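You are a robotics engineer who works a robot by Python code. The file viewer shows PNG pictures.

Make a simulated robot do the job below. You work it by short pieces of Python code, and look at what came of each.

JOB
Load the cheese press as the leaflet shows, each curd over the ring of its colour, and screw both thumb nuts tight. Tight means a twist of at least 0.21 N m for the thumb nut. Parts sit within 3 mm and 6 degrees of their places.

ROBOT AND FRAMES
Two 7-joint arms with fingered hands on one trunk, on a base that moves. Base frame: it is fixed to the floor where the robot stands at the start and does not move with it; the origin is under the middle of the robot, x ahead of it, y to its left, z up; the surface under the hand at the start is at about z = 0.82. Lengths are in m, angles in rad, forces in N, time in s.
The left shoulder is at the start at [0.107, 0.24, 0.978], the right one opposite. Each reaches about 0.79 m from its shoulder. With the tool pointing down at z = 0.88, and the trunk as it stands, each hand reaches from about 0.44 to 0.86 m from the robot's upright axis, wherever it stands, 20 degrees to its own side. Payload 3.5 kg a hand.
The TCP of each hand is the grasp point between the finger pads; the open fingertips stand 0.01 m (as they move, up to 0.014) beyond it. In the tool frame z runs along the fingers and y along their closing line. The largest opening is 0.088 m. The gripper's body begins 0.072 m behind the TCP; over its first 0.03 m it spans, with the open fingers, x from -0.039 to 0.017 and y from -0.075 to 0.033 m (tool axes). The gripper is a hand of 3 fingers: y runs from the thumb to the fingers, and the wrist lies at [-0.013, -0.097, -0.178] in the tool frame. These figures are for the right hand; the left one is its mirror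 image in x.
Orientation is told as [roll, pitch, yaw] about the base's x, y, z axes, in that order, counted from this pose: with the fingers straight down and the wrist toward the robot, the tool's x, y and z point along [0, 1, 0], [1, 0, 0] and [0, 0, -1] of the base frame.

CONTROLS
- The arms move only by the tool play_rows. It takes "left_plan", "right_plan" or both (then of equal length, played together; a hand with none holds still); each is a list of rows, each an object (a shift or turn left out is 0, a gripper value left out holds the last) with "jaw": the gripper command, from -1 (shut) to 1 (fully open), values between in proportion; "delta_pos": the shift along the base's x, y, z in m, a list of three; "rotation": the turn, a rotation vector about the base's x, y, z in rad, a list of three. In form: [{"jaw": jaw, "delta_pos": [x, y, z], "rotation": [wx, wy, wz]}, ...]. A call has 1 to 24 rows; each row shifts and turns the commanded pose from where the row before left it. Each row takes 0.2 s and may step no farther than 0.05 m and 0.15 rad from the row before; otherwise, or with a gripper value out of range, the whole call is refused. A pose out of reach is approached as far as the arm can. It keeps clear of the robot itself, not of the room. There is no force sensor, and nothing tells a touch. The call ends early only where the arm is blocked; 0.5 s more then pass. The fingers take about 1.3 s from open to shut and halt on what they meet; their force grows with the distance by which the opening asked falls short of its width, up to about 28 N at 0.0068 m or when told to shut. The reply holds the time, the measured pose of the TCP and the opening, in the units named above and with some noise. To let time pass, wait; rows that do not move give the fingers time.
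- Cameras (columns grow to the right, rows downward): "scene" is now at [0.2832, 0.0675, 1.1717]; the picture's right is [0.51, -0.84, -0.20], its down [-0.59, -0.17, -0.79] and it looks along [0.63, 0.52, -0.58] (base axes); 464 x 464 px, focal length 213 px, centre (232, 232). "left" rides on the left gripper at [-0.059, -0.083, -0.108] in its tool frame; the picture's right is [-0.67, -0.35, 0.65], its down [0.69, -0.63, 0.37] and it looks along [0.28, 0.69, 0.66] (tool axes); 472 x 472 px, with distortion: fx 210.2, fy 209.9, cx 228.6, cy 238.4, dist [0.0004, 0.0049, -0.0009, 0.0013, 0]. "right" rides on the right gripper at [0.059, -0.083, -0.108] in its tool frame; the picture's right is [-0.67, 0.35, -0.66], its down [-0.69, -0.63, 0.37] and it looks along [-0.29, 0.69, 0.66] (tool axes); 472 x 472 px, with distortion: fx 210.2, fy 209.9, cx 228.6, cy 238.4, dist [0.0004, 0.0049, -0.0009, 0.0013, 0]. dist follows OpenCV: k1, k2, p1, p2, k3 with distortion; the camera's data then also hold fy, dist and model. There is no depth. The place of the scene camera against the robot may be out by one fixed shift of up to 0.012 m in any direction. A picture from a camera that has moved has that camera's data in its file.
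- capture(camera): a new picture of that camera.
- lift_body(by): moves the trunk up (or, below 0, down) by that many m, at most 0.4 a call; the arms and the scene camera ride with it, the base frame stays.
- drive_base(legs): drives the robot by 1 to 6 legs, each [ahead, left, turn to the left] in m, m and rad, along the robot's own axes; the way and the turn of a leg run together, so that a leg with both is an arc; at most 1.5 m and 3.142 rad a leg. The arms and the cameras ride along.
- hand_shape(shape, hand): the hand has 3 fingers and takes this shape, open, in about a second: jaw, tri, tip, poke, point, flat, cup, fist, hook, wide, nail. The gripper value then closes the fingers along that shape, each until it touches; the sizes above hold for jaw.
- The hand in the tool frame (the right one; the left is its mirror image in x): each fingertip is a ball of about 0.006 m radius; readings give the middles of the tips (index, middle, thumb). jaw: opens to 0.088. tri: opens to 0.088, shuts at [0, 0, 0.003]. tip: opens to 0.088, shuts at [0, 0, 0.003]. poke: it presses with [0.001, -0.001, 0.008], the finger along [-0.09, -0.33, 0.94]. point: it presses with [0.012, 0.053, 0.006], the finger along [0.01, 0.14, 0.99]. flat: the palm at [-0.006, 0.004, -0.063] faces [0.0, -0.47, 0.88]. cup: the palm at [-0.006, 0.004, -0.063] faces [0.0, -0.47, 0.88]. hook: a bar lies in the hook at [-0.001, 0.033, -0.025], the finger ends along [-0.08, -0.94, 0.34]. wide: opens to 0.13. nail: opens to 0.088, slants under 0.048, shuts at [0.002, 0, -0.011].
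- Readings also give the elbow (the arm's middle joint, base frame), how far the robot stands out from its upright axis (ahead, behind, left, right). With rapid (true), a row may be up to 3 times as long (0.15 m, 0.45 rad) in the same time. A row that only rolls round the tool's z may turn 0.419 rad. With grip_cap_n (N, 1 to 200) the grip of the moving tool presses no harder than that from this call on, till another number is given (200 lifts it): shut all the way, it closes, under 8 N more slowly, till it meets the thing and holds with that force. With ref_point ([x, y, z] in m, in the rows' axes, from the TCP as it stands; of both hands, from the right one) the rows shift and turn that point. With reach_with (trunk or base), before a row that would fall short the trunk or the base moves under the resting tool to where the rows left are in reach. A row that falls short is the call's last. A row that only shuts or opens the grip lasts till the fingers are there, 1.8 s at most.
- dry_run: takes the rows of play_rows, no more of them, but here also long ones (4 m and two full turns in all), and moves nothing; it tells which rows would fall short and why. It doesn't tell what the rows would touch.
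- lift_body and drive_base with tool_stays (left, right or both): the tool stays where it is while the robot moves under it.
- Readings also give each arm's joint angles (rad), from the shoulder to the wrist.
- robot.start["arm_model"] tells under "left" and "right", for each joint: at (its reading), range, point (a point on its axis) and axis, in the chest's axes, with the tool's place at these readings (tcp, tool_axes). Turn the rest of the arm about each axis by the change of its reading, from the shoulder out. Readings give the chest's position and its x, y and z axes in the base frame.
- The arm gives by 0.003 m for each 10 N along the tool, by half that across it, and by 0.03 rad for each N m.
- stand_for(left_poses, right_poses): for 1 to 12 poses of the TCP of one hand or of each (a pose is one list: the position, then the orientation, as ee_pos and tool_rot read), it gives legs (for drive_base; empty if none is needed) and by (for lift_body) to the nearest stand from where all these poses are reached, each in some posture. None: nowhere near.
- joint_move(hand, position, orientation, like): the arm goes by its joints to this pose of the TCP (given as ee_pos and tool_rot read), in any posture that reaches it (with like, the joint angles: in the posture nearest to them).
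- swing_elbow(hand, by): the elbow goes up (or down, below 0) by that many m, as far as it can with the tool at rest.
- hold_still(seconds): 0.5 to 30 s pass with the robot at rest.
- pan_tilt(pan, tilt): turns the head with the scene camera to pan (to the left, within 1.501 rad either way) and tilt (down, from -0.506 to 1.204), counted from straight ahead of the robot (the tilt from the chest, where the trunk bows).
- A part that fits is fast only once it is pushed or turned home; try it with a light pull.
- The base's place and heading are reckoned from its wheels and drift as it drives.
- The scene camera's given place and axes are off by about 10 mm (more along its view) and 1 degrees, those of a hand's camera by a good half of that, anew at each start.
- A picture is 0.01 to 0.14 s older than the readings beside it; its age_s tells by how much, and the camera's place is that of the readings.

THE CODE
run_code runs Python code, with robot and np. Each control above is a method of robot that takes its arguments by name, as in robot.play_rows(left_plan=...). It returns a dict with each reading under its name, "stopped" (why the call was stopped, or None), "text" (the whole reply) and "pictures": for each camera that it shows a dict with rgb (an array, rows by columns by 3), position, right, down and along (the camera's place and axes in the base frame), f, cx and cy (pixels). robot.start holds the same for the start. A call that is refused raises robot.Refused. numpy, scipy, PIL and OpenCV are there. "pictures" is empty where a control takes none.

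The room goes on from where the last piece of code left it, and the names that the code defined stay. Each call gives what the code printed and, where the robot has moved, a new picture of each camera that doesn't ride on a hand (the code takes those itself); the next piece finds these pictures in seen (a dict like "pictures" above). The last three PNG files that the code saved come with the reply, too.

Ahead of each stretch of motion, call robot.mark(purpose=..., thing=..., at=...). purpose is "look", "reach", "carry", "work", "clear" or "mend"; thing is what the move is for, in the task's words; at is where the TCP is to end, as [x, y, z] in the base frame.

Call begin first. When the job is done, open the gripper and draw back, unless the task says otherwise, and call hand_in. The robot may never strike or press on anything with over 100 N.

Request:
begin()

```text
The code runs in /workdir/runs/start0.
time_s: 0.0
left_ee_pos: [0.3542, 0.4353, 1.1274]
left_tool_rot: [0.0, 0.002, 0.0]
left_finger_gap: 0.0875
left_shape: jaw
left_fingertips: [[-0.0054, 0.0496, 0.0019], [0.008, 0.0504, 0.0035], [0.0002, -0.0502, 0.001]]
left_joint angles: [-0.534, 1.751, 1.991, 1.777, 2.873, -2.573, 1.47]
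left_elbow: [0.1237, 0.5274, 1.063]
right_ee_pos: [0.4635, 0.0587, 1.1242]
right_tool_rot: [0.0, 0.002, 0.0]
right_finger_gap: 0.0875
right_shape: jaw
right_fingertips: [[0.0055, 0.0493, 0.002], [-0.0089, 0.0497, 0.0031], [-0.0005, -0.0496, 0.0008]]
right_joint angles: [2.864, 0.698, -1.522, 1.52, -1.901, 1.934, -2.36]
right_elbow: [0.3099, -0.2306, 1.2494]
trunk travel left (down, up): [-0.08, 0.375]
robot x, y, heading: [0.0004, -0.0003, -0.001]
stands out: [0.527, 0.244, 0.595, 0.297]
chest position: [0.0811, 0.0022, 0.9843]
chest axes: [[0.9319, -0.0006, -0.3627], [0.0, 1.0, -0.0018], [0.3627, 0.0017, 0.9319]]
head pan, tilt: [0.581, 0.318]
at 0 s; pictures: scene
```

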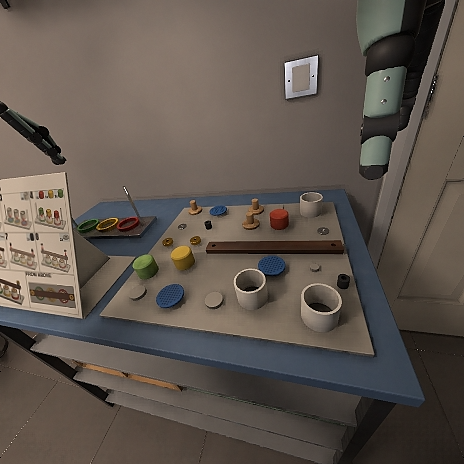

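```python
from PIL import Image
import cv2, json
print(robot.start.keys())
def save(p,name,scale=2,crop=None):
    im=p['rgb'] if isinstance(p,dict) else p
    if crop: im=im[crop[1]:crop[3],crop[0]:crop[2]]
    im=cv2.resize(np.asarray(im),None,fx=scale,fy=scale,interpolation=cv2.INTER_CUBIC)
    Image.fromarray(im).save(name)
P={}
for c in ['scene','left','right']:
    r=robot.capture(camera=c)
    p=r['pictures'][c]; P[c]=p
    print(c,{k:v for k,v in p.items() if k!='rgb'})
    save(p,c+'.png',2.5)
print(robot.start['arm_model'])
print(robot.start['text'])
```

```text
dict_keys(['stopped', 'text', 'time_s', 'left_ee_pos', 'left_tool_rot', 'left_finger_gap', 'left_shape', 'left_fingertips', 'left_joint angles', 'left_elbow', 'right_ee_pos', 'right_tool_rot', 'right_finger_gap', 'right_shape', 'right_fingertips', 'right_joint angles', 'right_elbow', 'trunk travel left (down, up)', 'robot x, y, heading', 'stands out', 'chest position', 'chest axes', 'head pan, tilt', 'pictures', 'arm_model'])
scene {'position': array([0.2832, 0.0675, 1.1717]), 'right': array([ 0.5122, -0.8357, -0.1979]), 'down': array([-0.5873, -0.1728, -0.7907]), 'along': array([ 0.6267,  0.5212, -0.5793]), 'f': 213.4, 'cx': 232.0, 'cy': 232.0, 'age_s': 0.038}
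left {'position': array([0.2706, 0.3773, 1.2349]), 'right': array([-0.3501, -0.6697, -0.6548]), 'down': array([-0.6283,  0.6864, -0.3661]), 'along': array([ 0.6947,  0.2834, -0.6612]), 'f': 210.2, 'cx': 228.6, 'cy': 238.4, 'fy': 209.9, 'dist': array([ 0.0004,  0.0049, -0.0009,  0.0013,  0.    ]), 'model': 'radial', 'age_s': 0.052}
right {'position': array([0.3815, 0.1184, 1.2315]), 'right': array([ 0.3505, -0.6692,  0.6552]), 'down': array([-0.6304, -0.686 , -0.3634]), 'along': array([ 0.6926, -0.2857, -0.6624]), 'f': 210.2, 'cx': 228.6, 'cy': 238.4, 'fy': 209.9, 'dist': array([ 0.0004,  0.0049, -0.0009,  0.0013,  0.    ]), 'model': 'radial', 'age_s': 0.026}
{'left': {'at': [-0.5332, 1.75039, 1.99212, 1.77675, 2.87211, -2.57314, 1.46904], 'range': [[-1.15192, 2.96706], [-0.40143, 2.56563], [-2.56563, 2.56563], [0.03491, 2.51327], [-2.86234, 2.86234], [-2.86234, 2.86234], [-3.00197, 3.00197]], 'point': [[0.036, 0.1713, 0.0005], [0.0259, 0.2378, 0.0032], [0.0202, 0.3262, 0.0209], [0.0101, 0.5271, 0.0905], [0.0195, 0.5184, 0.1855], [0.042, 0.4435, 0.3635], [0.0888, 0.4437, 0.3347]], 'axis': [[0.0017, -0.9548, -0.2971], [0.8628, 0.1516, -0.4823], [0.0624, -0.9786, -0.196], [0.9925, 0.0815, -0.0909], [-0.1155, 0.3851, -0.9156], [-0.8771, -0.0873, -0.4724], [-0.852, -0.0021, 0.5235]], 'slides': [False, False, False, False, False, False, False], 'tcp': [0.1972, 0.4313, 0.2334], 'tool_axes': [[-0.0008, 1.0, 0.0028], [0.9309, -0.0003, 0.3654], [0.3654, 0.0029, -0.9308]]}, 'right': {'at': [2.86478, 0.699, -1.52123, 1.52036, -1.90031, 1.93295, -2.35951], 'range': [[-1.15192, 2.96706], [-0.40143, 2.56563], [-2.56563, 2.56563], [0.03491, 2.51327], [-2.86234, 2.86234], [-2.86234, 2.86234], [-3.00197, 3.00197]], 'point': [[0.0363, -0.1747, -0.0001], [0.0416, -0.2307, 0.0372], [0.064, -0.2406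, 0.1241], [0.1181, -0.2353, 0.3298], [0.1315, -0.1497, 0.371], [0.1451, 0.0421, 0.3997], [0.1919, 0.0423, 0.3709]], 'axis': [[-0.0004, -0.9558, 0.2939], [0.9629, -0.0797, -0.2577], [0.2484, -0.1106, 0.9623], [-0.967, 0.0304, 0.2531], [0.0697, 0.9866, 0.1478], [0.1049, 0.6165, -0.7804], [0.8514, 0.0026, -0.5244]], 'slides': [False, False, False, False, False, False, False], 'tcp': [0.3001, 0.0554, 0.2694], 'tool_axes': [[-0.0015, 1.0, 0.0026], [0.9313, 0.0005, 0.3644], [0.3644, 0.0029, -0.9313]]}}
time_s: 0.0
left_ee_pos: [0.3542, 0.4353, 1.1274]
left_tool_rot: [0.0, 0.002, 0.0]
left_finger_gap: 0.0875
left_shape: jaw
left_fingertips: [[-0.0054, 0.0496, 0.0019], [0.008, 0.0504, 0.0035], [0.0002, -0.0502, 0.001]]
left_joint angles: [-0.534, 1.751, 1.991, 1.777, 2.873, -2.573, 1.47]
left_elbow: [0.1237, 0.5274, 1.063]
right_ee_pos: [0.4635, 0.0587, 1.1242]
right_tool_rot: [0.0, 0.002, 0.0]
right_finger_gap: 0.0875
right_shape: jaw
right_fingertips: [[0.0055, 0.0493, 0.002], [-0.0089, 0.0497, 0.0031], [-0.0005, -0.0496, 0.0008]]
right_joint angles: [2.864, 0.698, -1.522, 1.52, -1.901, 1.934, -2.36]
right_elbow: [0.3099, -0.2306, 1.2494]
trunk travel left (down, up): [-0.08, 0.375]
robot x, y, heading: [0.0004, -0.0003, -0.001]
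stands out: [0.527, 0.244, 0.595, 0.297]
chest position: [0.0811, 0.0022, 0.9843]
chest axes: [[0.9319, -0.0006, -0.3627], [0.0, 1.0, -0.0018], [0.3627, 0.0017, 0.9319]]
head pan, tilt: [0.581, 0.318]
at 0 s; pictures: scene.png, left.png, right.png
```

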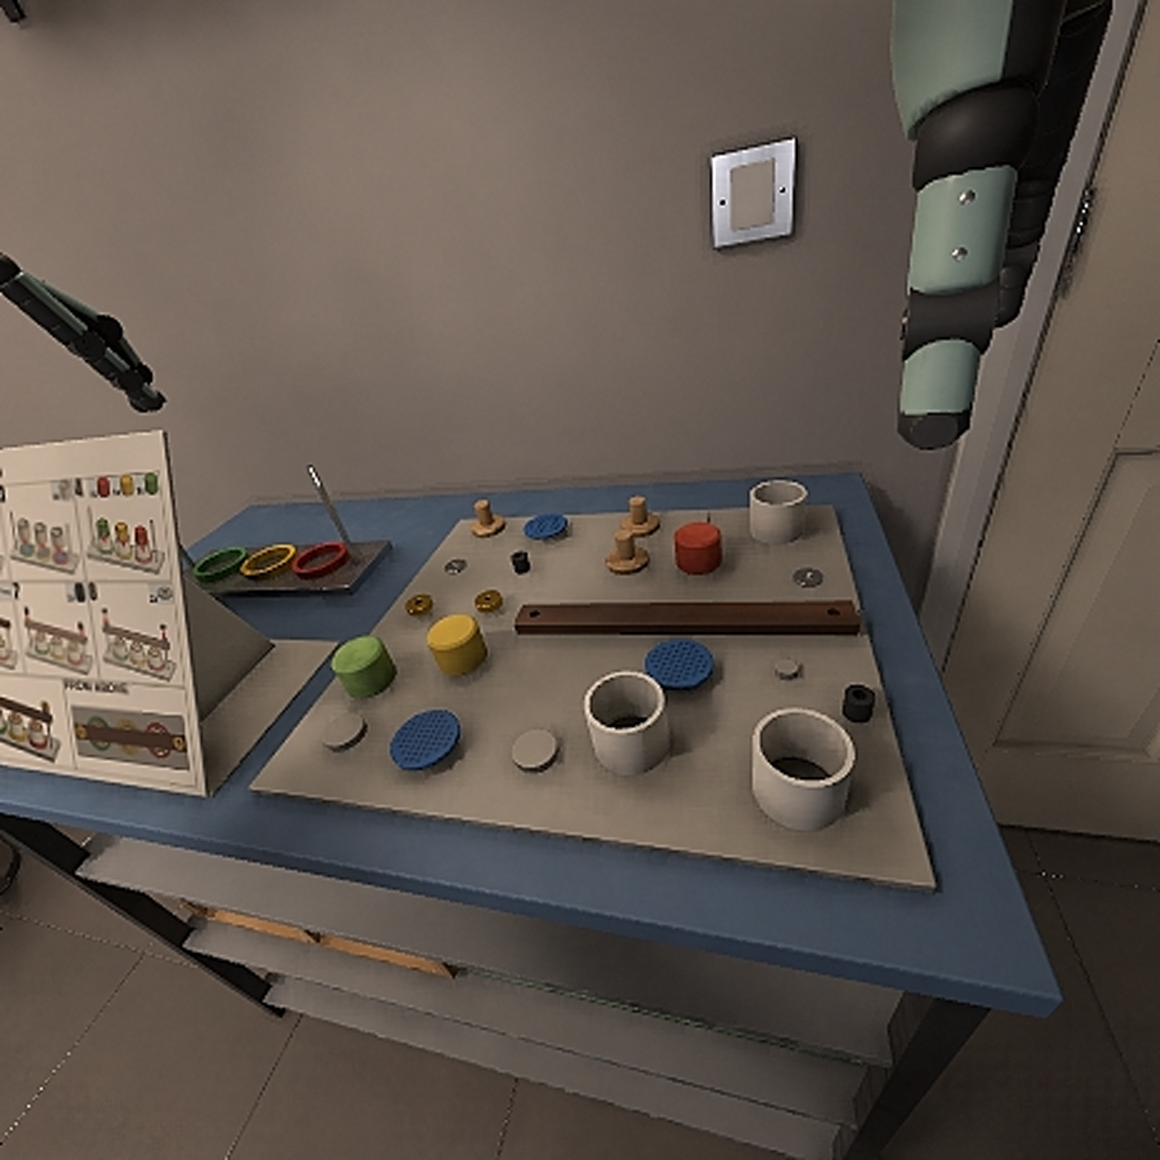

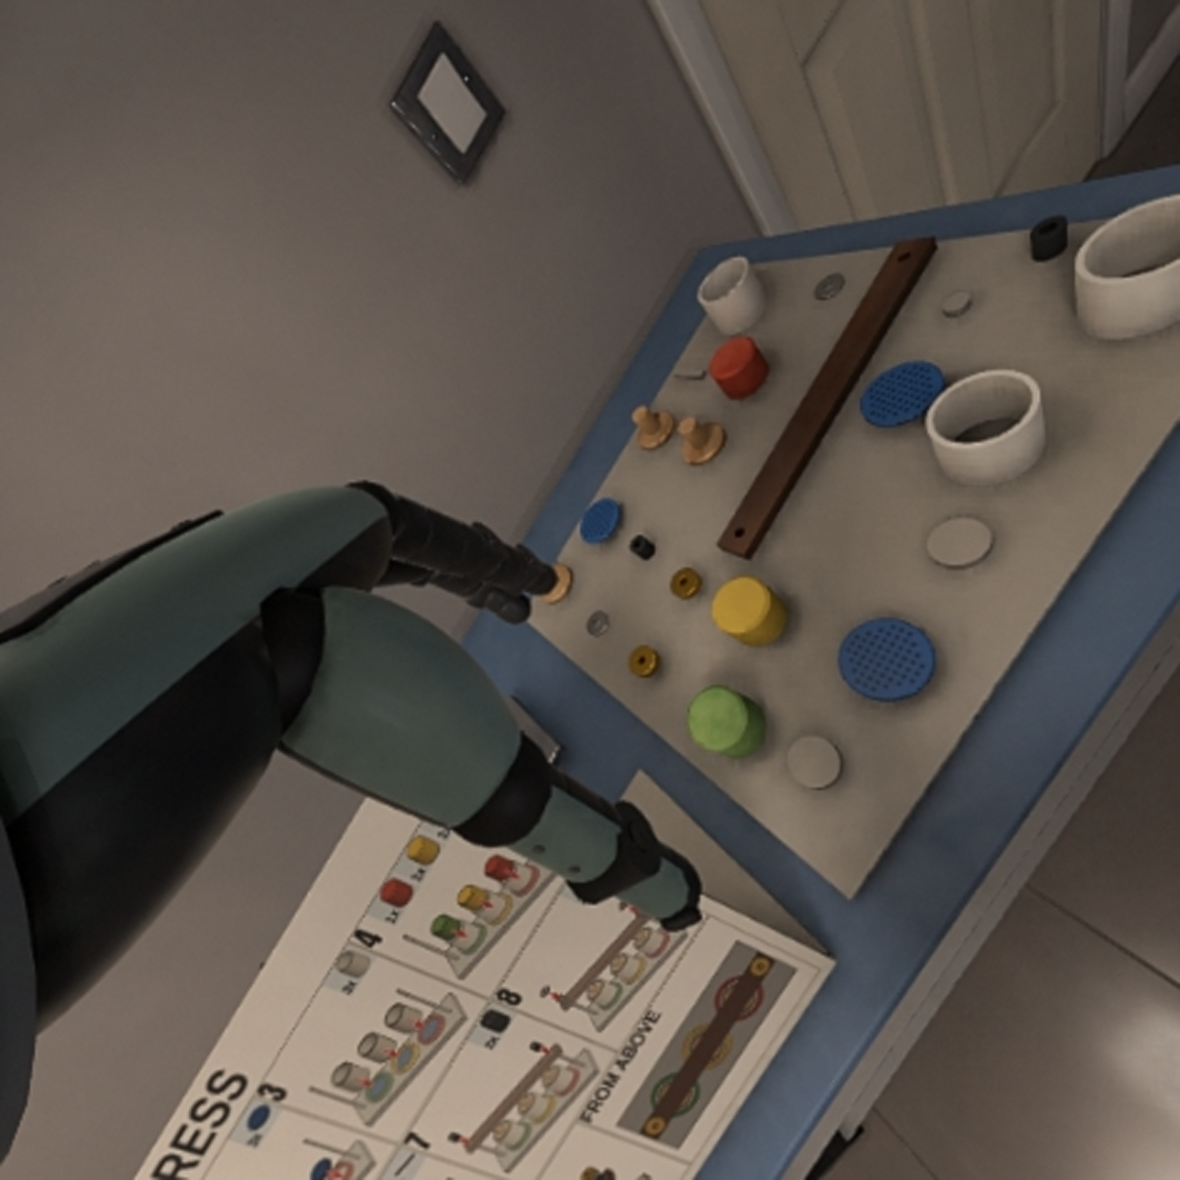

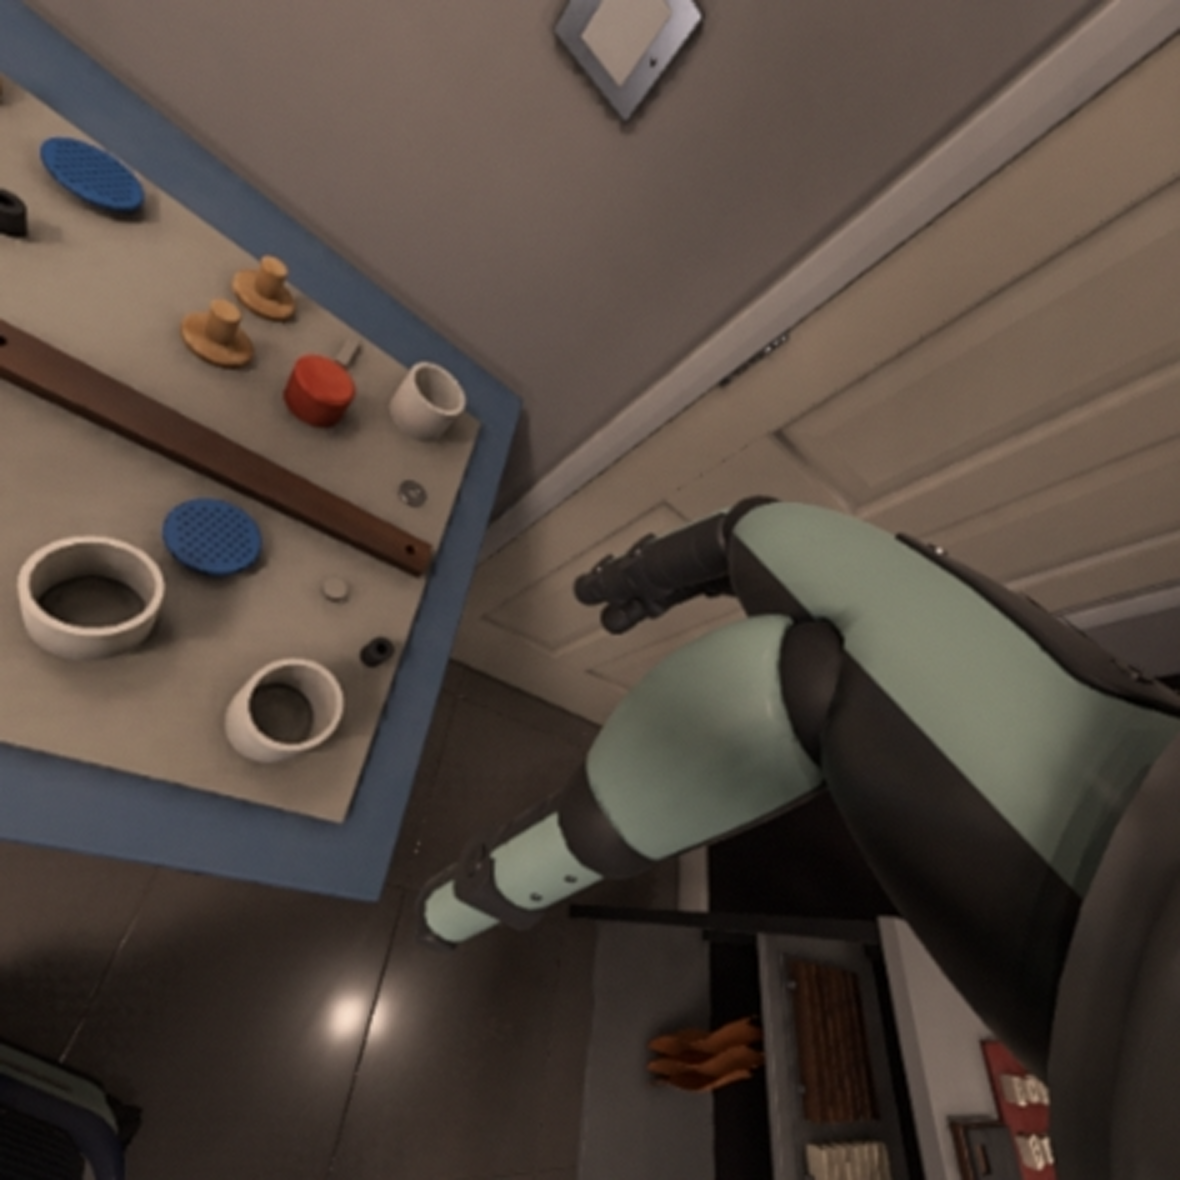

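```python
def ray(p,u,v):
    if 'dist' in p:
        K=np.array([[p['f'],0,p['cx']],[0,p['fy'],p['cy']],[0,0,1]])
        x,y=cv2.undistortPoints(np.array([[[u,v]]],float),K,np.array(p['dist'],float))[0,0]
    else:
        x,y=(u-p['cx'])/p['f'],(v-p['cy'])/p['f']
    d=np.array(p['along'])+x*np.array(p['right'])+y*np.array(p['down'])
    return np.array(p['position']),d/np.linalg.norm(d)
def onz(p,u,v,z):
    o,d=ray(p,u,v); return o+d*(z-o[2])/d[2]
def proj(p,X):
    X=np.atleast_2d(X)-np.array(p['position'])
    z=X@np.array(p['along']); x=X@np.array(p['right'])/z; y=X@np.array(p['down'])/z
    if 'dist' in p:
        k1,k2,p1,p2,k3=p['dist']; r2=x*x+y*y; q=1+k1*r2+k2*r2**2
        x,y=x*q+2*p1*x*y+p2*(r2+2*x*x), y*q+p1*(r2+2*y*y)+2*p2*x*y
    return np.stack([p['cx']+p['f']*x,p['cy']+p.get('fy',p['f'])*y],-1)
def tri(obs):
    A=np.zeros((3,3));b=np.zeros(3)
    for p,u,v in obs:
        o,d=ray(p,u,v);M=np.eye(3)-np.outer(d,d);A+=M;b+=M@o
    X=np.linalg.solve(A,b)
    return X,[np.round(proj(p,X)[0]-[u,v],1) for p,u,v in obs]
np.set_printoptions(precision=4,suppress=True,linewidth=150)
S=P['scene'];L=P['left'];R=P['right']
q=lambda p,u,v:(p,u/2.5-.3,v/2.5-.3)
print(tri([q(S,935,887),q(R,345,822)]))
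print(tri([q(S,252,788),q(L,851,897)]))
print(tri([q(S,833,508),q(R,483,425)]))
print(tri([q(S,205,795),q(L,833,962)]))
for n,(u,v) in dict(tableFR=(1062,998),tableBR=(862,473),tableBL=(250,504),boardBL=(462,519),red=(320,560),green=(220,565),leafl=(205,795),tableF=(0,800)).items():
    print(n,onz(S,u/2.5,v/2.5,0.82))
robot.mark(purpose='look',thing='leaflet',at=[0.354,0.435,1.127])
r=robot.pan_tilt(pan=1.25,tilt=0.3)
print(r['text'])
save(r['pictures']['scene'] if r['pictures'] else robot.capture(camera='scene')['pictures']['scene'],'scene.png',2.5)
```

```text
(array([0.4762, 0.0198, 0.825 ]), [array([ 7.3, -1. ]), array([-5.7, -0.3])])
(array([0.3186, 0.4801, 0.8462]), [array([ 0.1, -0.1]), array([0. , 0.1])])
(array([0.9436, 0.1624, 0.7853]), [array([ 3.3, -1.6]), array([-3.3, -0.8])])
(array([0.2966, 0.5111, 0.8488]), [array([ 0.3, -0.3]), array([0.3, 0.4])])
tableFR [ 0.4439 -0.0268  0.82  ]
tableBR [0.9629 0.1439 0.82  ]
tableBL [0.6853 1.1532 0.82  ]
boardBL [0.7419 0.641  0.82  ]
red [0.5929 0.793  0.82  ]
green [0.5303 0.9726 0.82  ]
leafl [0.2971 0.549  0.82  ]
tableF [0.1954 0.7597 0.82  ]
time_s: 1.4
left_ee_pos: [0.3541, 0.4355, 1.1272]
left_tool_rot: [-0.002, 0.003, 0.0]
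left_finger_gap: 0.0875
left_shape: jaw
left_fingertips: [[-0.0054, 0.0496, 0.0019], [0.008, 0.0504, 0.0035], [0.0002, -0.0502, 0.001]]
left_joint angles: [-0.534, 1.751, 1.991, 1.777, 2.873, -2.574, 1.47]
left_elbow: [0.1237, 0.5274, 1.063]
right_ee_pos: [0.4639, 0.0586, 1.1243]
right_tool_rot: [-0.001, 0.004, 0.0]
right_finger_gap: 0.0875
right_shape: jaw
right_fingertips: [[0.0055, 0.0493, 0.002], [-0.0089, 0.0497, 0.0031], [-0.0005, -0.0496, 0.0008]]
right_joint angles: [2.864, 0.698, -1.522, 1.518, -1.899, 1.934, -2.363]
right_elbow: [0.3099, -0.2306, 1.2494]
trunk travel left (down, up): [-0.08, 0.375]
robot x, y, heading: [0.0004, -0.0003, -0.001]
stands out: [0.528, 0.244, 0.595, 0.297]
chest position: [0.0811, 0.0022, 0.9843]
chest axes: [[0.9319, -0.0007, -0.3627], [0.0, 1.0, -0.0018], [0.3627, 0.0017, 0.9319]]
head pan, tilt: [1.25, 0.3]
at 1 s; pictures: scene, scene.png
```

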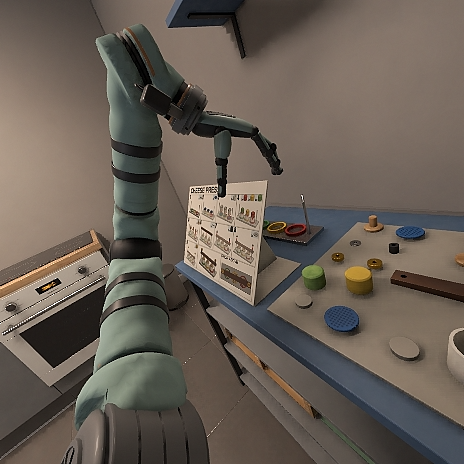

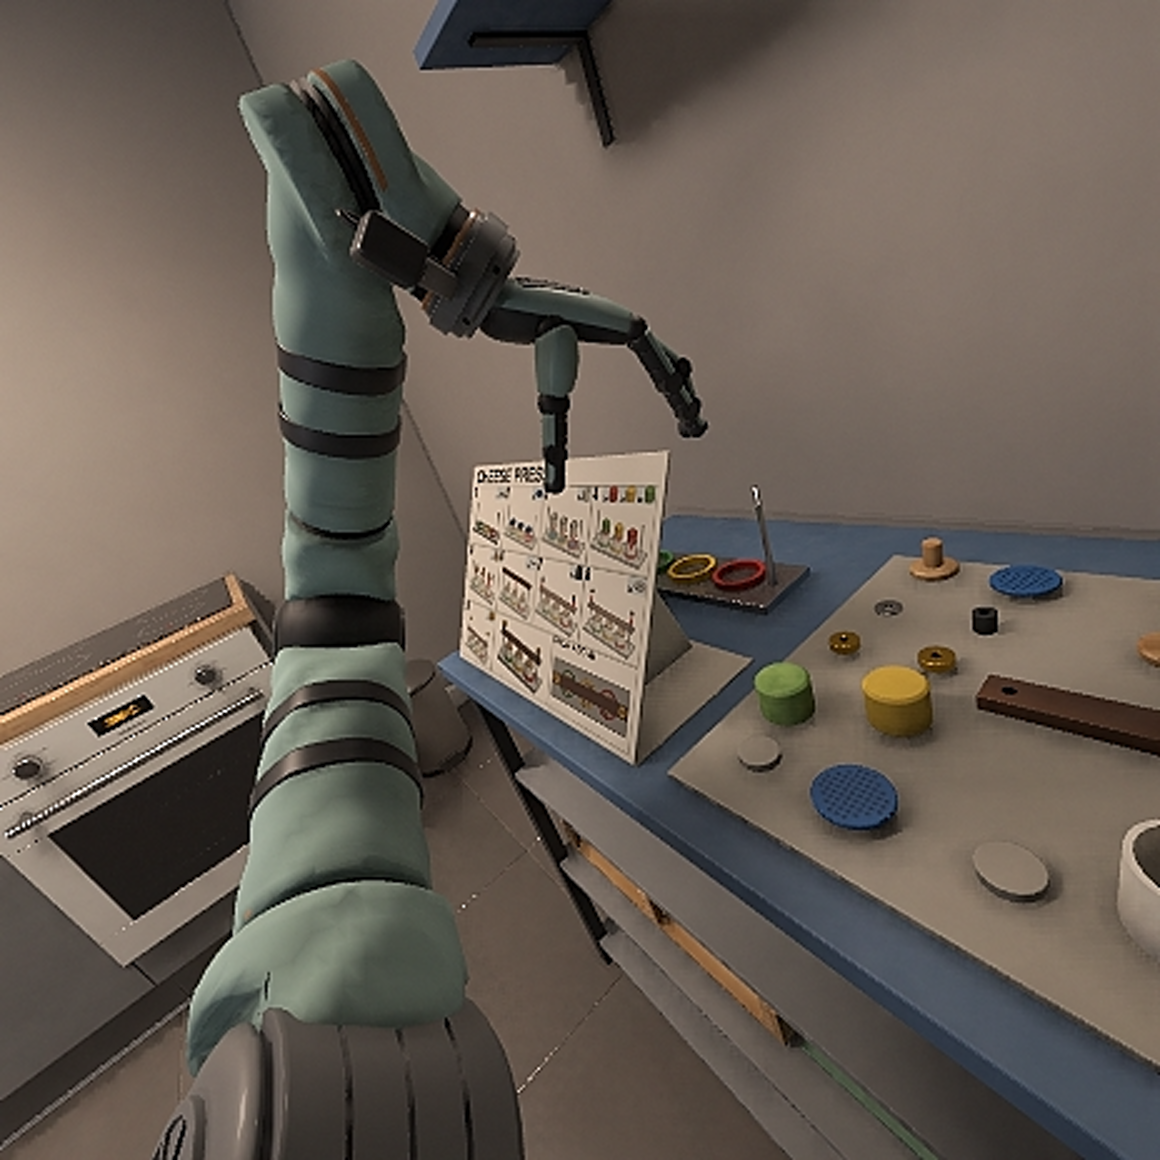

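```python
def cap(c,n=1):
    ps=[robot.capture(camera=c)['pictures'][c] for i in range(n)]
    p=dict(ps[-1]); p['rgb']=np.mean([x['rgb'] for x in ps],0).round().astype(np.uint8)
    return p
S2=cap('scene',4); L=cap('left',4)
save(S2,'a.png',10,(175,172,280,312))
# leaflet plane
BR=onz(S2,636/2.5,763/2.5,0.825); BL=onz(S2,458/2.5,662/2.5,0.825)
print(BR,BL)
src=np.float32([[474,465],[669,451],[636,763],[458,662]])/2.5-.3
dst=np.float32([[0,0],[1400,0],[1400,1000],[0,1000]])
H=cv2.getPerspectiveTransform(src,dst)
Image.fromarray(cv2.warpPerspective(S2['rgb'],H,(1400,1000),flags=cv2.INTER_CUBIC)).save('b.png')
im=cv2.resize(L['rgb'],None,fx=4,fy=4,interpolation=cv2.INTER_CUBIC)
M=cv2.getRotationMatrix2D((760,1600),-58,1); M[:,2]+=[0,-1000]
Image.fromarray(np.clip(cv2.warpAffine(im,M,(1400,1200)).astype(float)*1.4,0,255).astype(np.uint8)).save('c.png')
```

```text
[0.2869 0.5166 0.825 ] [0.1455 0.9029 0.825 ]
at 1 s; pictures: a.png, b.png, c.png
```

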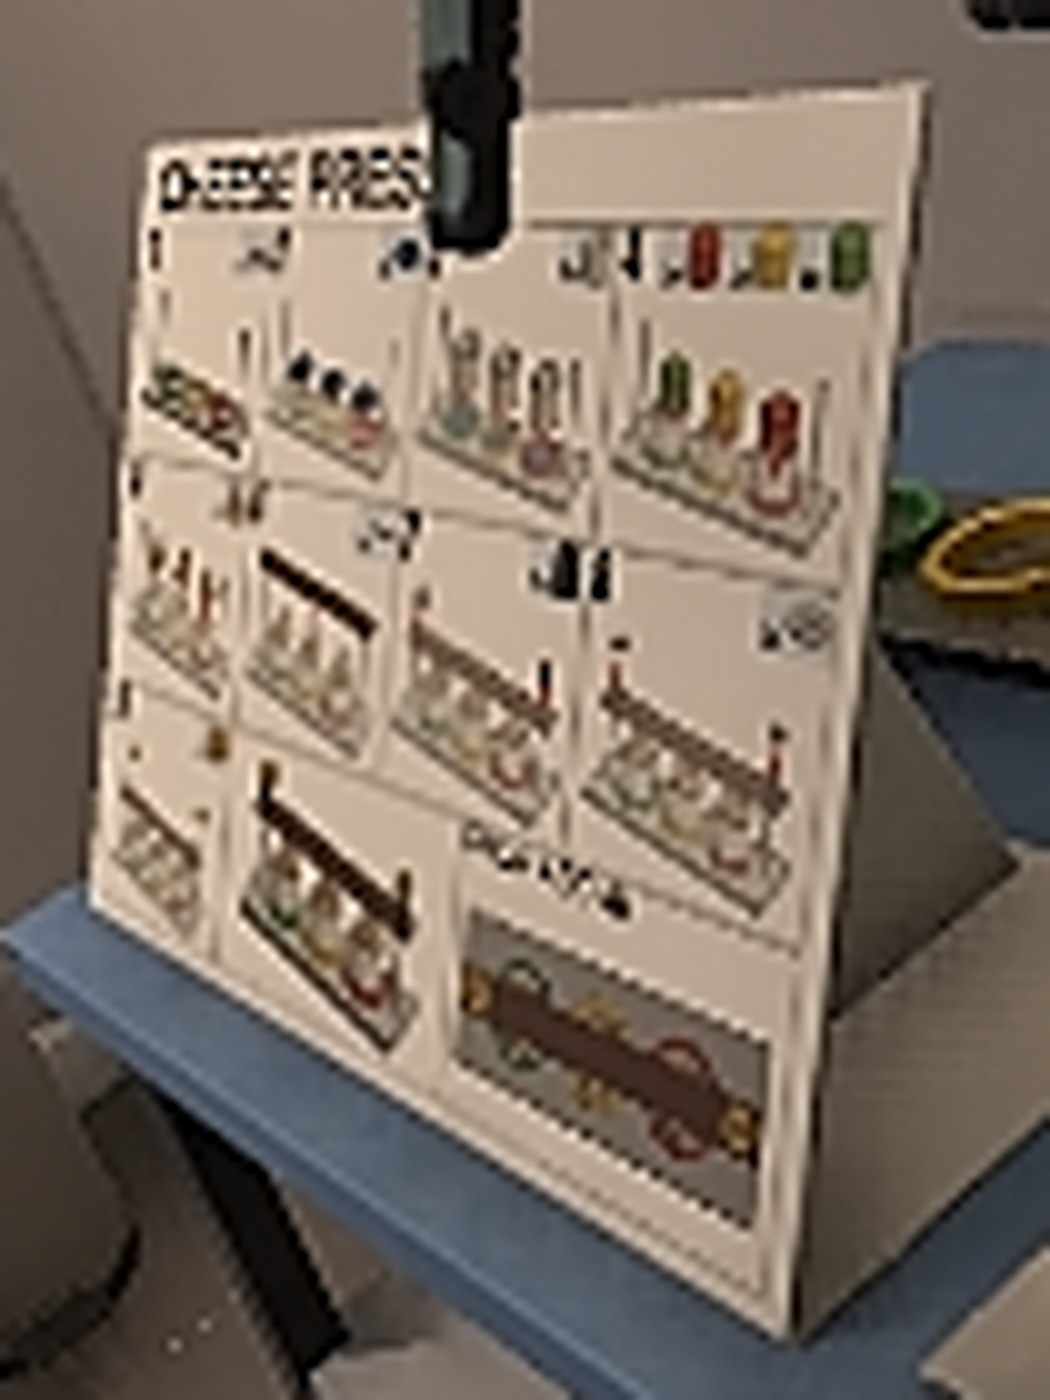

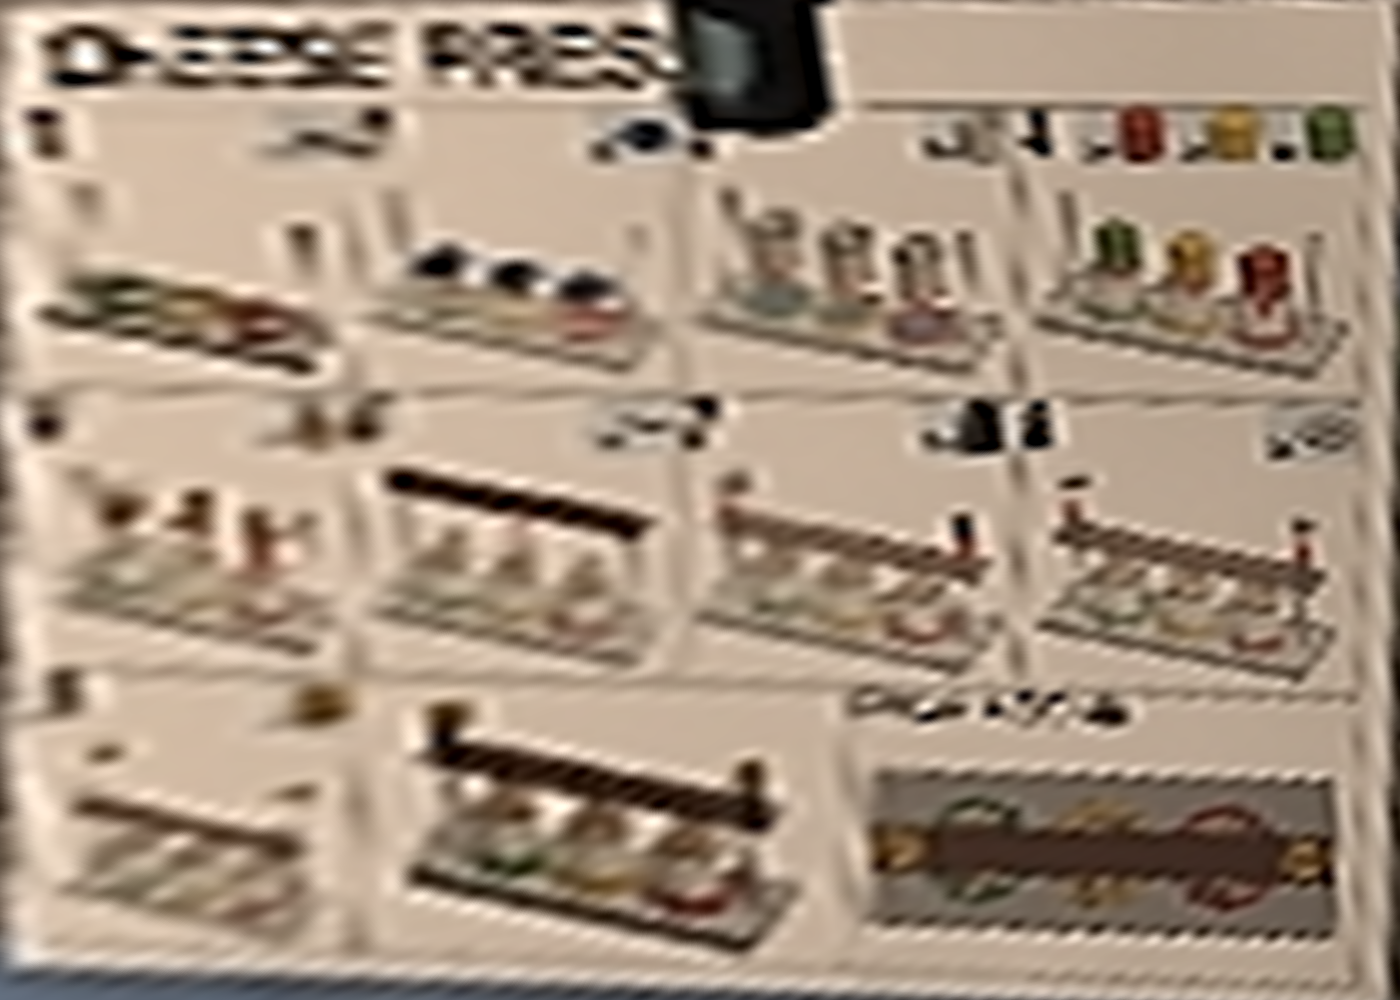

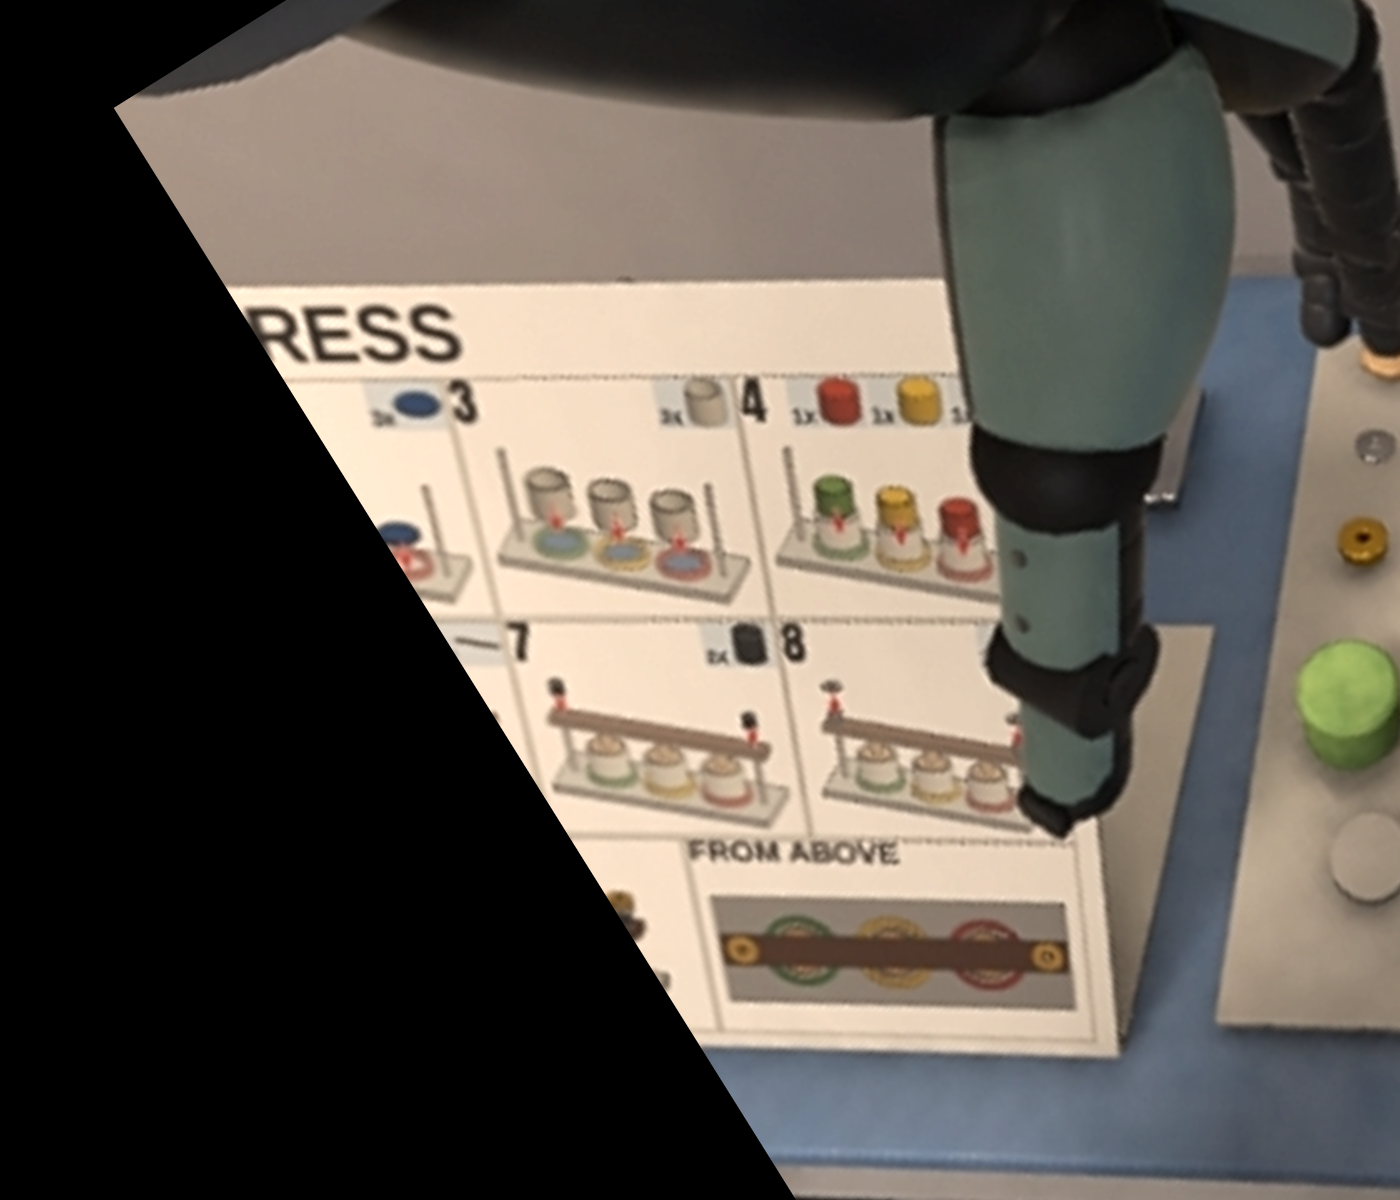

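```python
import time
def onplane(p,u,v,n,X0):
    o,d=ray(p,u,v); return o+d*((X0-o)@n)/(d@n)
A=onz(S,*q(S,1062,998)[1:],0.82); B=onz(S2,*q(S2,440,665)[1:],0.82); C=onz(S,*q(S,862,473)[1:],0.82)
print(A,B,C, onz(R,*q(R,378,899)[1:],0.82), onz(R,*q(R,521,400)[1:],0.82))
l=(B-A)/np.linalg.norm(B-A); d=np.array([l[1],-l[0],0]); print(l,d,np.degrees(np.arctan2(d[1],d[0])))
T=lambda X: np.array([(X-A)@d,(X-A)@l,X[2]])
print('robot',T(np.zeros(3)))
br=onz(S2,*q(S2,636,763)[1:],0.82); bl=onz(S2,*q(S2,458,662)[1:],0.82)
ll=(bl-br)/np.linalg.norm(bl-br)
print('leaf',T(br),T(bl),T(onplane(S2,*q(S2,669,451)[1:],ll,br)),T(onplane(S2,*q(S2,474,465)[1:],ll,bl)), T(onz(S2,*q(S2,752,659)[1:],0.82)))
for n,(u,v,z) in dict(red=(739,572,.84),yel=(691,566,.84),rod=(772,585,.835),c1=(765,606,.835),c2=(809,566,.835)).items():
    print(n,T(onz(S2,*q(S2,u,v)[1:],z)))
rod=onz(S2,*q(S2,772,585)[1:],.835)
print('rodtop',T(onplane(S2,*q(S2,755,488)[1:],l,rod)))
print('shelf',T(onplane(S2,*q(S2,610,145)[1:],d,C+0.01*d)),T(onplane(S2,*q(S2,582,38)[1:],d,C+0.01*d)))
b0=onplane(S2,*q(S2,582,38)[1:],d,C+0.01*d)
print(T(onplane(S2,*q(S2,470,40)[1:],l,b0)),T(onz(S2,*q(S2,420,68)[1:],b0[2])))
parts=dict(mat1=(425,738,.826),mat2=(679,662,.826),mat3=(545,525,.826),m1=(625,703,.875),m2=(803,748,.875),m3=(778,492,.875),green=(358,654,.855),yel=(454,631,.855),red=(698,534,.855),f1=(487,524,.83),f2=(627,560,.83),f3=(640,522,.83),sp1=(519,555,.845),sp2=(859,693,.845),w1=(455,566,.825),w2=(808,577,.825),n1=(418,601,.835),n2=(487,598,.835),h1=(534,612,.84),h2=(832,612,.84))
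for n,(u,v,z) in parts.items(): print(n,T(onz(S,*q(S,u,v)[1:],z)))
r=robot.dry_run(left_plan=[dict(delta_pos=[0.2,0,-0.2])]); print(r)
```

```text
[ 0.444  -0.0265  0.82  ] [0.1141 0.9378 0.82  ] [0.9648 0.1451 0.82  ] [ 0.455  -0.0416  0.82  ] [1.0051 0.1439 0.82  ]
[-0.3237  0.9462  0.    ] [0.9462 0.3237 0.    ] 18.88747486902638
robot [-0.4116  0.1688  0.    ]
leaf [0.0299 0.571  0.82  ] [0.0212 0.9902 0.82  ] [0.192  0.5743 1.0773] [0.1893 0.9937 1.0852] [0.2134 0.5634 0.82  ]
red [0.3516 0.6763 0.84  ]
yel [0.3498 0.7646 0.84  ]
rod [0.3397 0.6165 0.835 ]
c1 [0.2936 0.5963 0.835 ]
c2 [0.3948 0.5964 0.835 ]
rodtop [0.3508 0.6165 0.9674]
shelf [0.5582 0.896  1.428 ] [0.5582 0.8935 1.5537]
[0.3723 0.8935 1.5572] [0.3164 0.9348 1.5537]
mat1 [0.116  0.4055 0.826 ]
mat2 [0.2107 0.1965 0.826 ]
mat3 [0.4584 0.3924 0.826 ]
m1 [0.1224 0.2239 0.875 ]
m2 [0.0932 0.1084 0.875 ]
m3 [0.4151 0.1024 0.875 ]
green [0.1861 0.5038 0.855 ]
yel [0.2192 0.4124 0.855 ]
red [0.3716 0.1855 0.855 ]
f1 [0.4639 0.4791 0.83  ]
f2 [0.3639 0.2656 0.83  ]
f3 [0.4449 0.2613 0.83  ]
sp1 [0.3614 0.393  0.845 ]
sp2 [0.1648 0.0629 0.845 ]
w1 [0.3724 0.4905 0.825 ]
w2 [0.3299 0.0792 0.825 ]
n1 [0.2911 0.4986 0.835 ]
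n2 [0.2942 0.4122 0.835 ]
h1 [0.2638 0.3458 0.84  ]
h2 [0.2597 0.0678 0.84  ]
{'stopped': None, 'text': 'every row is in reach\nleft fingertips at the last pose, as now bent (base frame): [[0.602, 0.429, 0.927], [0.603, 0.443, 0.926], [0.503, 0.434, 0.928]]', 'every row is in reach': '', 'left fingertips at the last pose, as now bent (base frame)': [[0.602, 0.429, 0.927], [0.603, 0.443, 0.926], [0.503, 0.434, 0.928]], 'pictures': {}}
at 1 s; pictures: scene
```

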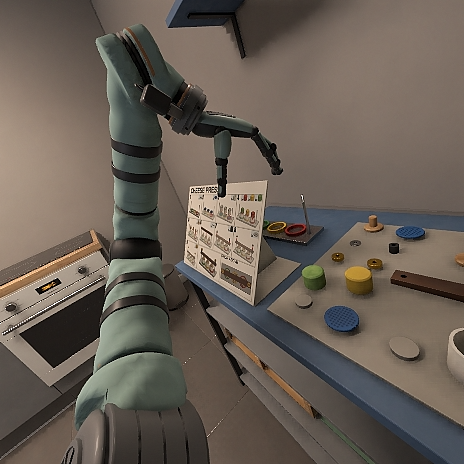

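```python
from scipy.spatial.transform import Rotation as Rot
from scipy.optimize import least_squares
AM=robot.start['arm_model']
R0=np.array([[0,1,0],[1,0,0],[0,0,-1.]]).T
def Rtool(rpy): return Rot.from_euler('xyz',rpy).as_matrix()@R0
def rpy_of(Rm): return Rot.from_matrix(Rm@R0.T).as_euler('xyz')
def rodr(a,t):
    K=np.array([[0,-a[2],a[1]],[a[2],0,-a[0]],[-a[1],a[0],0]]); return np.eye(3)+np.sin(t)*K+(1-np.cos(t))*K@K
ARM={}
for h in AM:
    m=AM[h]; ax=np.array(m['axis']); ax/=np.linalg.norm(ax,axis=1)[:,None]
    U,_,Vt=np.linalg.svd(np.array(m['tool_axes']).T)
    ARM[h]=dict(at=np.array(m['at']),rng=np.array(m['range']),pt=np.array(m['point']),ax=ax,tcp=np.array(m['tcp']),R=U@Vt)
def fk(h,qq):
    m=ARM[h]; Rm=np.eye(3); t=np.zeros(3); pts=[];axs=[]
    for i in range(7):
        pts.append(Rm@m['pt'][i]+t); axs.append(Rm@m['ax'][i])
        Ri=rodr(m['ax'][i],qq[i]-m['at'][i]); t=t+Rm@(m['pt'][i]-Ri@m['pt'][i]); Rm=Rm@Ri
    return Rm@m['tcp']+t, Rm@m['R'], np.array(pts), np.array(axs)
LOG=[]
def keep(r):
    global last
    last=r; return r
robot.mark(purpose='look',thing='parts on the board and the press',at=[0.4635,0.0587,1.1242])
r=keep(robot.lift_body(by=0.2,tool_stays='both')); print(r['text'])
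r=keep(robot.pan_tilt(pan=0.6,tilt=0.95)); 
for h in ['left','right']:
    p_,R_,_,_=fk(h,r[h+'_joint angles']); Rc=np.array(r['chest axes']).T
    print(Rc@p_+r['chest position'],r[h+'_ee_pos'],rpy_of(Rc@R_))
S3=cap('scene',4); save(S3,'scene.png',2.5); print({k:v for k,v in S3.items() if k!='rgb'})
```

```text
time_s: 5.0
left_ee_pos: [0.3546, 0.4342, 1.1252]
left_tool_rot: [-0.002, 0.004, 0.0]
left_finger_gap: 0.0875
left_shape: jaw
left_fingertips: [[-0.0054, 0.0496, 0.0019], [0.008, 0.0504, 0.0035], [0.0002, -0.0502, 0.001]]
left_joint angles: [-0.469, 1.501, 0.918, 2.171, 1.963, -1.571, 0.918]
left_elbow: [0.0026, 0.542, 1.2093]
right_ee_pos: [0.4624, 0.0594, 1.1222]
right_tool_rot: [-0.001, 0.004, 0.002]
right_finger_gap: 0.0876
right_shape: jaw
right_fingertips: [[0.0055, 0.0493, 0.002], [-0.0089, 0.0497, 0.0031], [-0.0005, -0.0496, 0.0008]]
right_joint angles: [2.18, 0.553, -1.662, 1.744, -2.143, 1.482, -1.868]
right_elbow: [0.3133, -0.227, 1.382]
trunk travel left (down, up): [-0.28, 0.175]
robot x, y, heading: [0.0004, -0.0003, -0.001]
stands out: [0.528, 0.23, 0.607, 0.302]
chest position: [-0.0038, 0.0018, 1.2017]
chest axes: [[0.9963, -0.0002, -0.0857], [0.0, 1.0, -0.0019], [0.0857, 0.0018, 0.9963]]
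head pan, tilt: [1.25, 0.3]
[0.3493 0.4337 1.1279] [0.3539, 0.4349, 1.1268] [ 0.0009 -0.0006  0.    ]
[0.4588 0.0576 1.1255] [0.4639, 0.0598, 1.1228] [ 0.0001 -0.0015  0.0013]
{'position': array([0.1058, 0.0525, 1.3729]), 'right': array([ 0.5626, -0.8254, -0.047 ]), 'down': array([-0.7186, -0.4601, -0.5215]), 'along': array([ 0.4088,  0.3272, -0.8519]), 'f': 213.4, 'cx': 232.0, 'cy': 232.0, 'age_s': 0.046}
at 6 s; pictures: scene, scene.png
```

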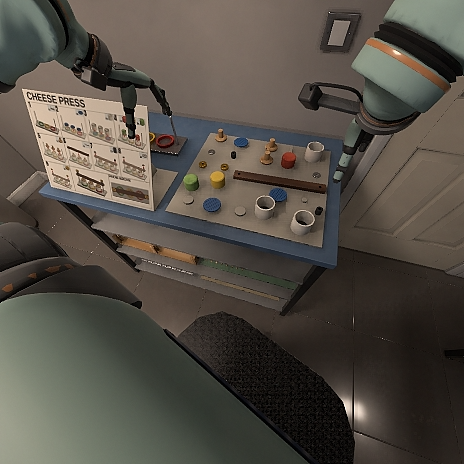

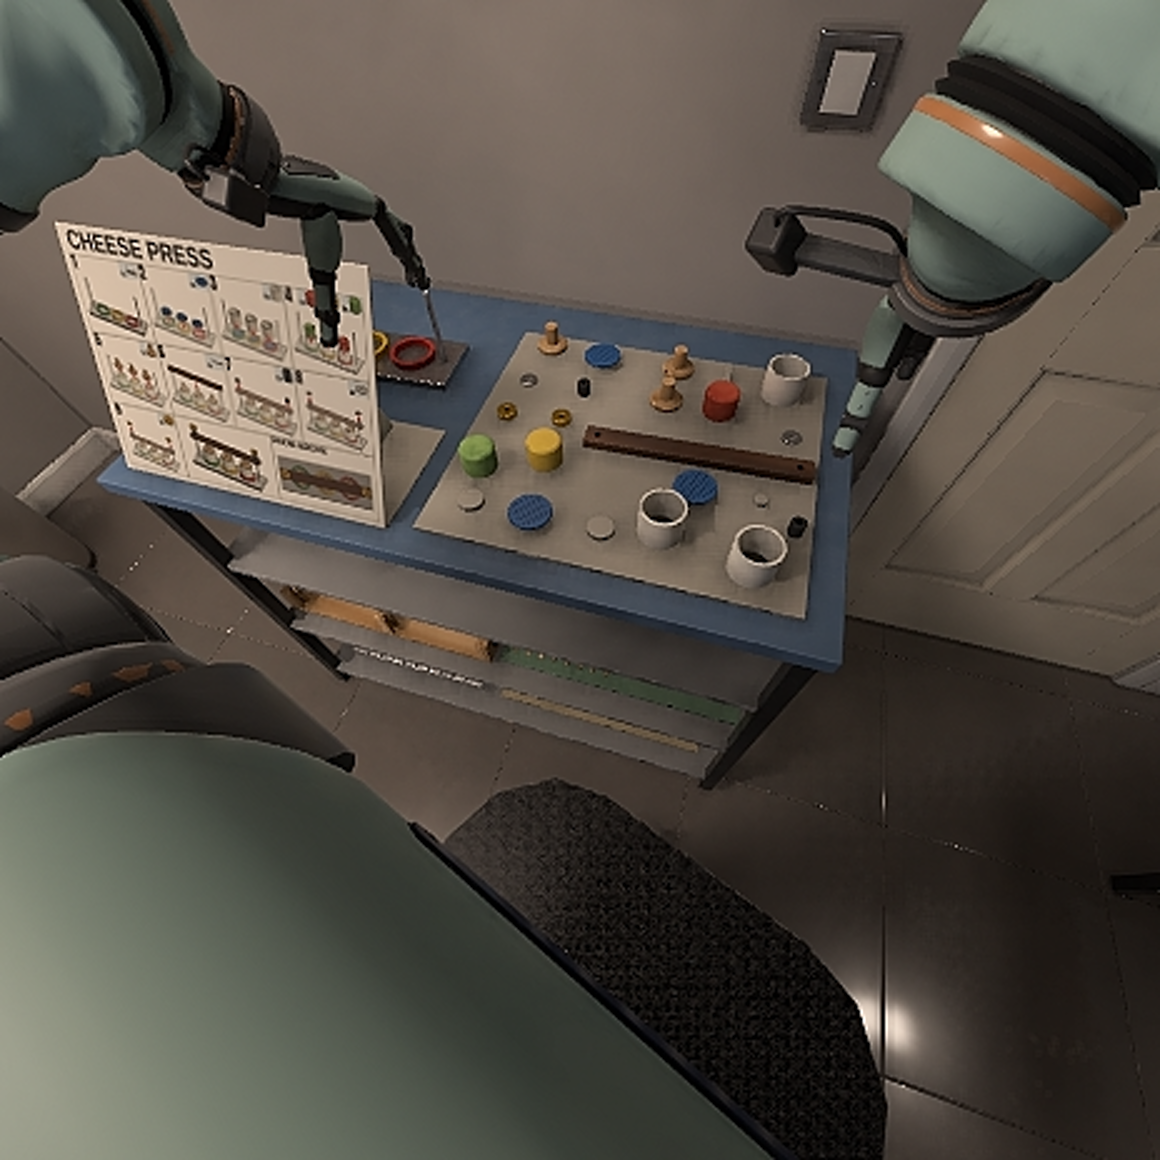

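```python
print(last['text'])
for z in [0.1,0.2,0.3]:
    print(z,[onz(S3,*q(S3,u,v)[1:],z)[:2] for u,v in [(445,842),(500,790),(555,779),(610,797),(700,865),(800,940),(858,1005),(887,1100),(883,1158)]])
print('leg',T(onz(S3,*q(S3,707,790)[1:],0)),T(onz(S3,*q(S3,345,682)[1:],0)))
for n,(u,v) in dict(FR=(842,659),FL=(98,475),BR=(857,351),lbr=(385,526),lbl=(129,468),bFL=(415,526),bFR=(805,616),bBR=(826,378),bBL=(527,333)).items(): print(n,T(onz(S3,*q(S3,u,v)[1:],0.82)))
for n,o in dict(topR=[q(S3,369,265),q(S2,669,451),q(S,163,431)],topL=[q(S3,55,223),q(S2,474,465)],botR=[q(S3,385,526),q(S2,636,763),q(S,205,795),q(L,833,962)],rodtop=[q(S3,427,292),q(S2,755,488),q(S,311,467)],FR=[q(S3,842,659),q(S,1062,998),q(R,378,899)],bFL=[q(S3,415,526),q(S,252,788),q(L,851,897),q(S2,668,772)]).items():
    X,e=tri(o); print(n,T(X),e)
save(S3,'a.png',7,(15,85,200,215))
```

```text
time_s: 6.4
left_ee_pos: [0.3539, 0.4349, 1.1268]
left_tool_rot: [-0.002, 0.002, 0.0]
left_finger_gap: 0.0875
left_shape: jaw
left_fingertips: [[-0.0054, 0.0496, 0.0019], [0.008, 0.0504, 0.0035], [0.0002, -0.0502, 0.001]]
left_joint angles: [-0.469, 1.501, 0.92, 2.171, 1.965, -1.573, 0.918]
left_elbow: [0.0026, 0.542, 1.2093]
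right_ee_pos: [0.4639, 0.0598, 1.1228]
right_tool_rot: [-0.001, 0.004, 0.0]
right_finger_gap: 0.0876
right_shape: jaw
right_fingertips: [[0.0055, 0.0493, 0.002], [-0.0089, 0.0497, 0.0031], [-0.0005, -0.0496, 0.0008]]
right_joint angles: [2.182, 0.555, -1.66, 1.744, -2.142, 1.484, -1.869]
right_elbow: [0.3144, -0.227, 1.3802]
trunk travel left (down, up): [-0.28, 0.175]
robot x, y, heading: [0.0004, -0.0003, -0.001]
stands out: [0.528, 0.23, 0.607, 0.302]
chest position: [-0.0035, 0.0019, 1.2017]
chest axes: [[0.9963, -0.0002, -0.086], [0.0, 1.0, -0.0019], [0.086, 0.0019, 0.9963]]
head pan, tilt: [0.6, 0.949]
0.1 [array([0.0056, 0.415 ]), array([0.1565, 0.3821]), array([0.2456, 0.2917]), array([0.283 , 0.1665]), array([ 0.2751, -0.0619]), array([ 0.2684, -0.2826]), array([ 0.2337, -0.4086]), array([ 0.1355, -0.4932]), array([ 0.0617, -0.5106])]
0.2 [array([0.0134, 0.3865]), array([0.1525, 0.3562]), array([0.2346, 0.2729]), array([0.2691, 0.1575]), array([ 0.2618, -0.0529]), array([ 0.2556, -0.2563]), array([ 0.2237, -0.3723]), array([ 0.1332, -0.4504]), array([ 0.0652, -0.4664])]
0.3 [array([0.0213, 0.358 ]), array([0.1485, 0.3303]), array([0.2236, 0.2541]), array([0.2551, 0.1486]), array([ 0.2485, -0.0439]), array([ 0.2428, -0.23  ]), array([ 0.2136, -0.3361]), array([ 0.1308, -0.4075]), array([ 0.0686, -0.4221])]
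leg [0.0018 0.0168 0.    ] [0.0277 1.0173 0.    ]
FR [-0.0033 -0.0041  0.82  ]
FL [0.0322 1.037  0.82  ]
BR [ 0.5429 -0.0144  0.82  ]
lbr [0.0456 0.5745 0.82  ]
lbl [0.0548 1.     0.82  ]
bFL [0.055 0.535 0.82 ]
bFR [0.0408 0.0372 0.82  ]
bBR [0.4666 0.03   0.82  ]
bBL [0.4832 0.5209 0.82  ]
topR [0.1811 0.5549 1.087 ] [array([-0.7,  0.6]), array([ 1.8, -2.8]), array([-0.6,  2.6])]
topL [0.1712 0.9403 1.0964] [array([-0.5,  2.4]), array([ 0.8, -1.6])]
botR [0.0323 0.5601 0.8392] [array([0. , 0.4]), array([ 1.3, -4.6]), array([1. , 3.2]), array([2.2, 3. ])]
rodtop [0.3064 0.5732 0.9923] [array([ 0.4, -1.6]), array([ 1.9, -1.7]), array([-2.1,  3.8])]
FR [ 0.005  -0.0121  0.8076] [array([ 1.4, -0.3]), array([6.8, 0.5]), array([-5.9, -0.3])]
bFL [0.0421 0.5231 0.8384] [array([-0.1,  0.3]), array([-0.1,  3.4]), array([2.3, 3.2]), array([ 2.5, -4.5])]
at 6 s; pictures: a.png
```

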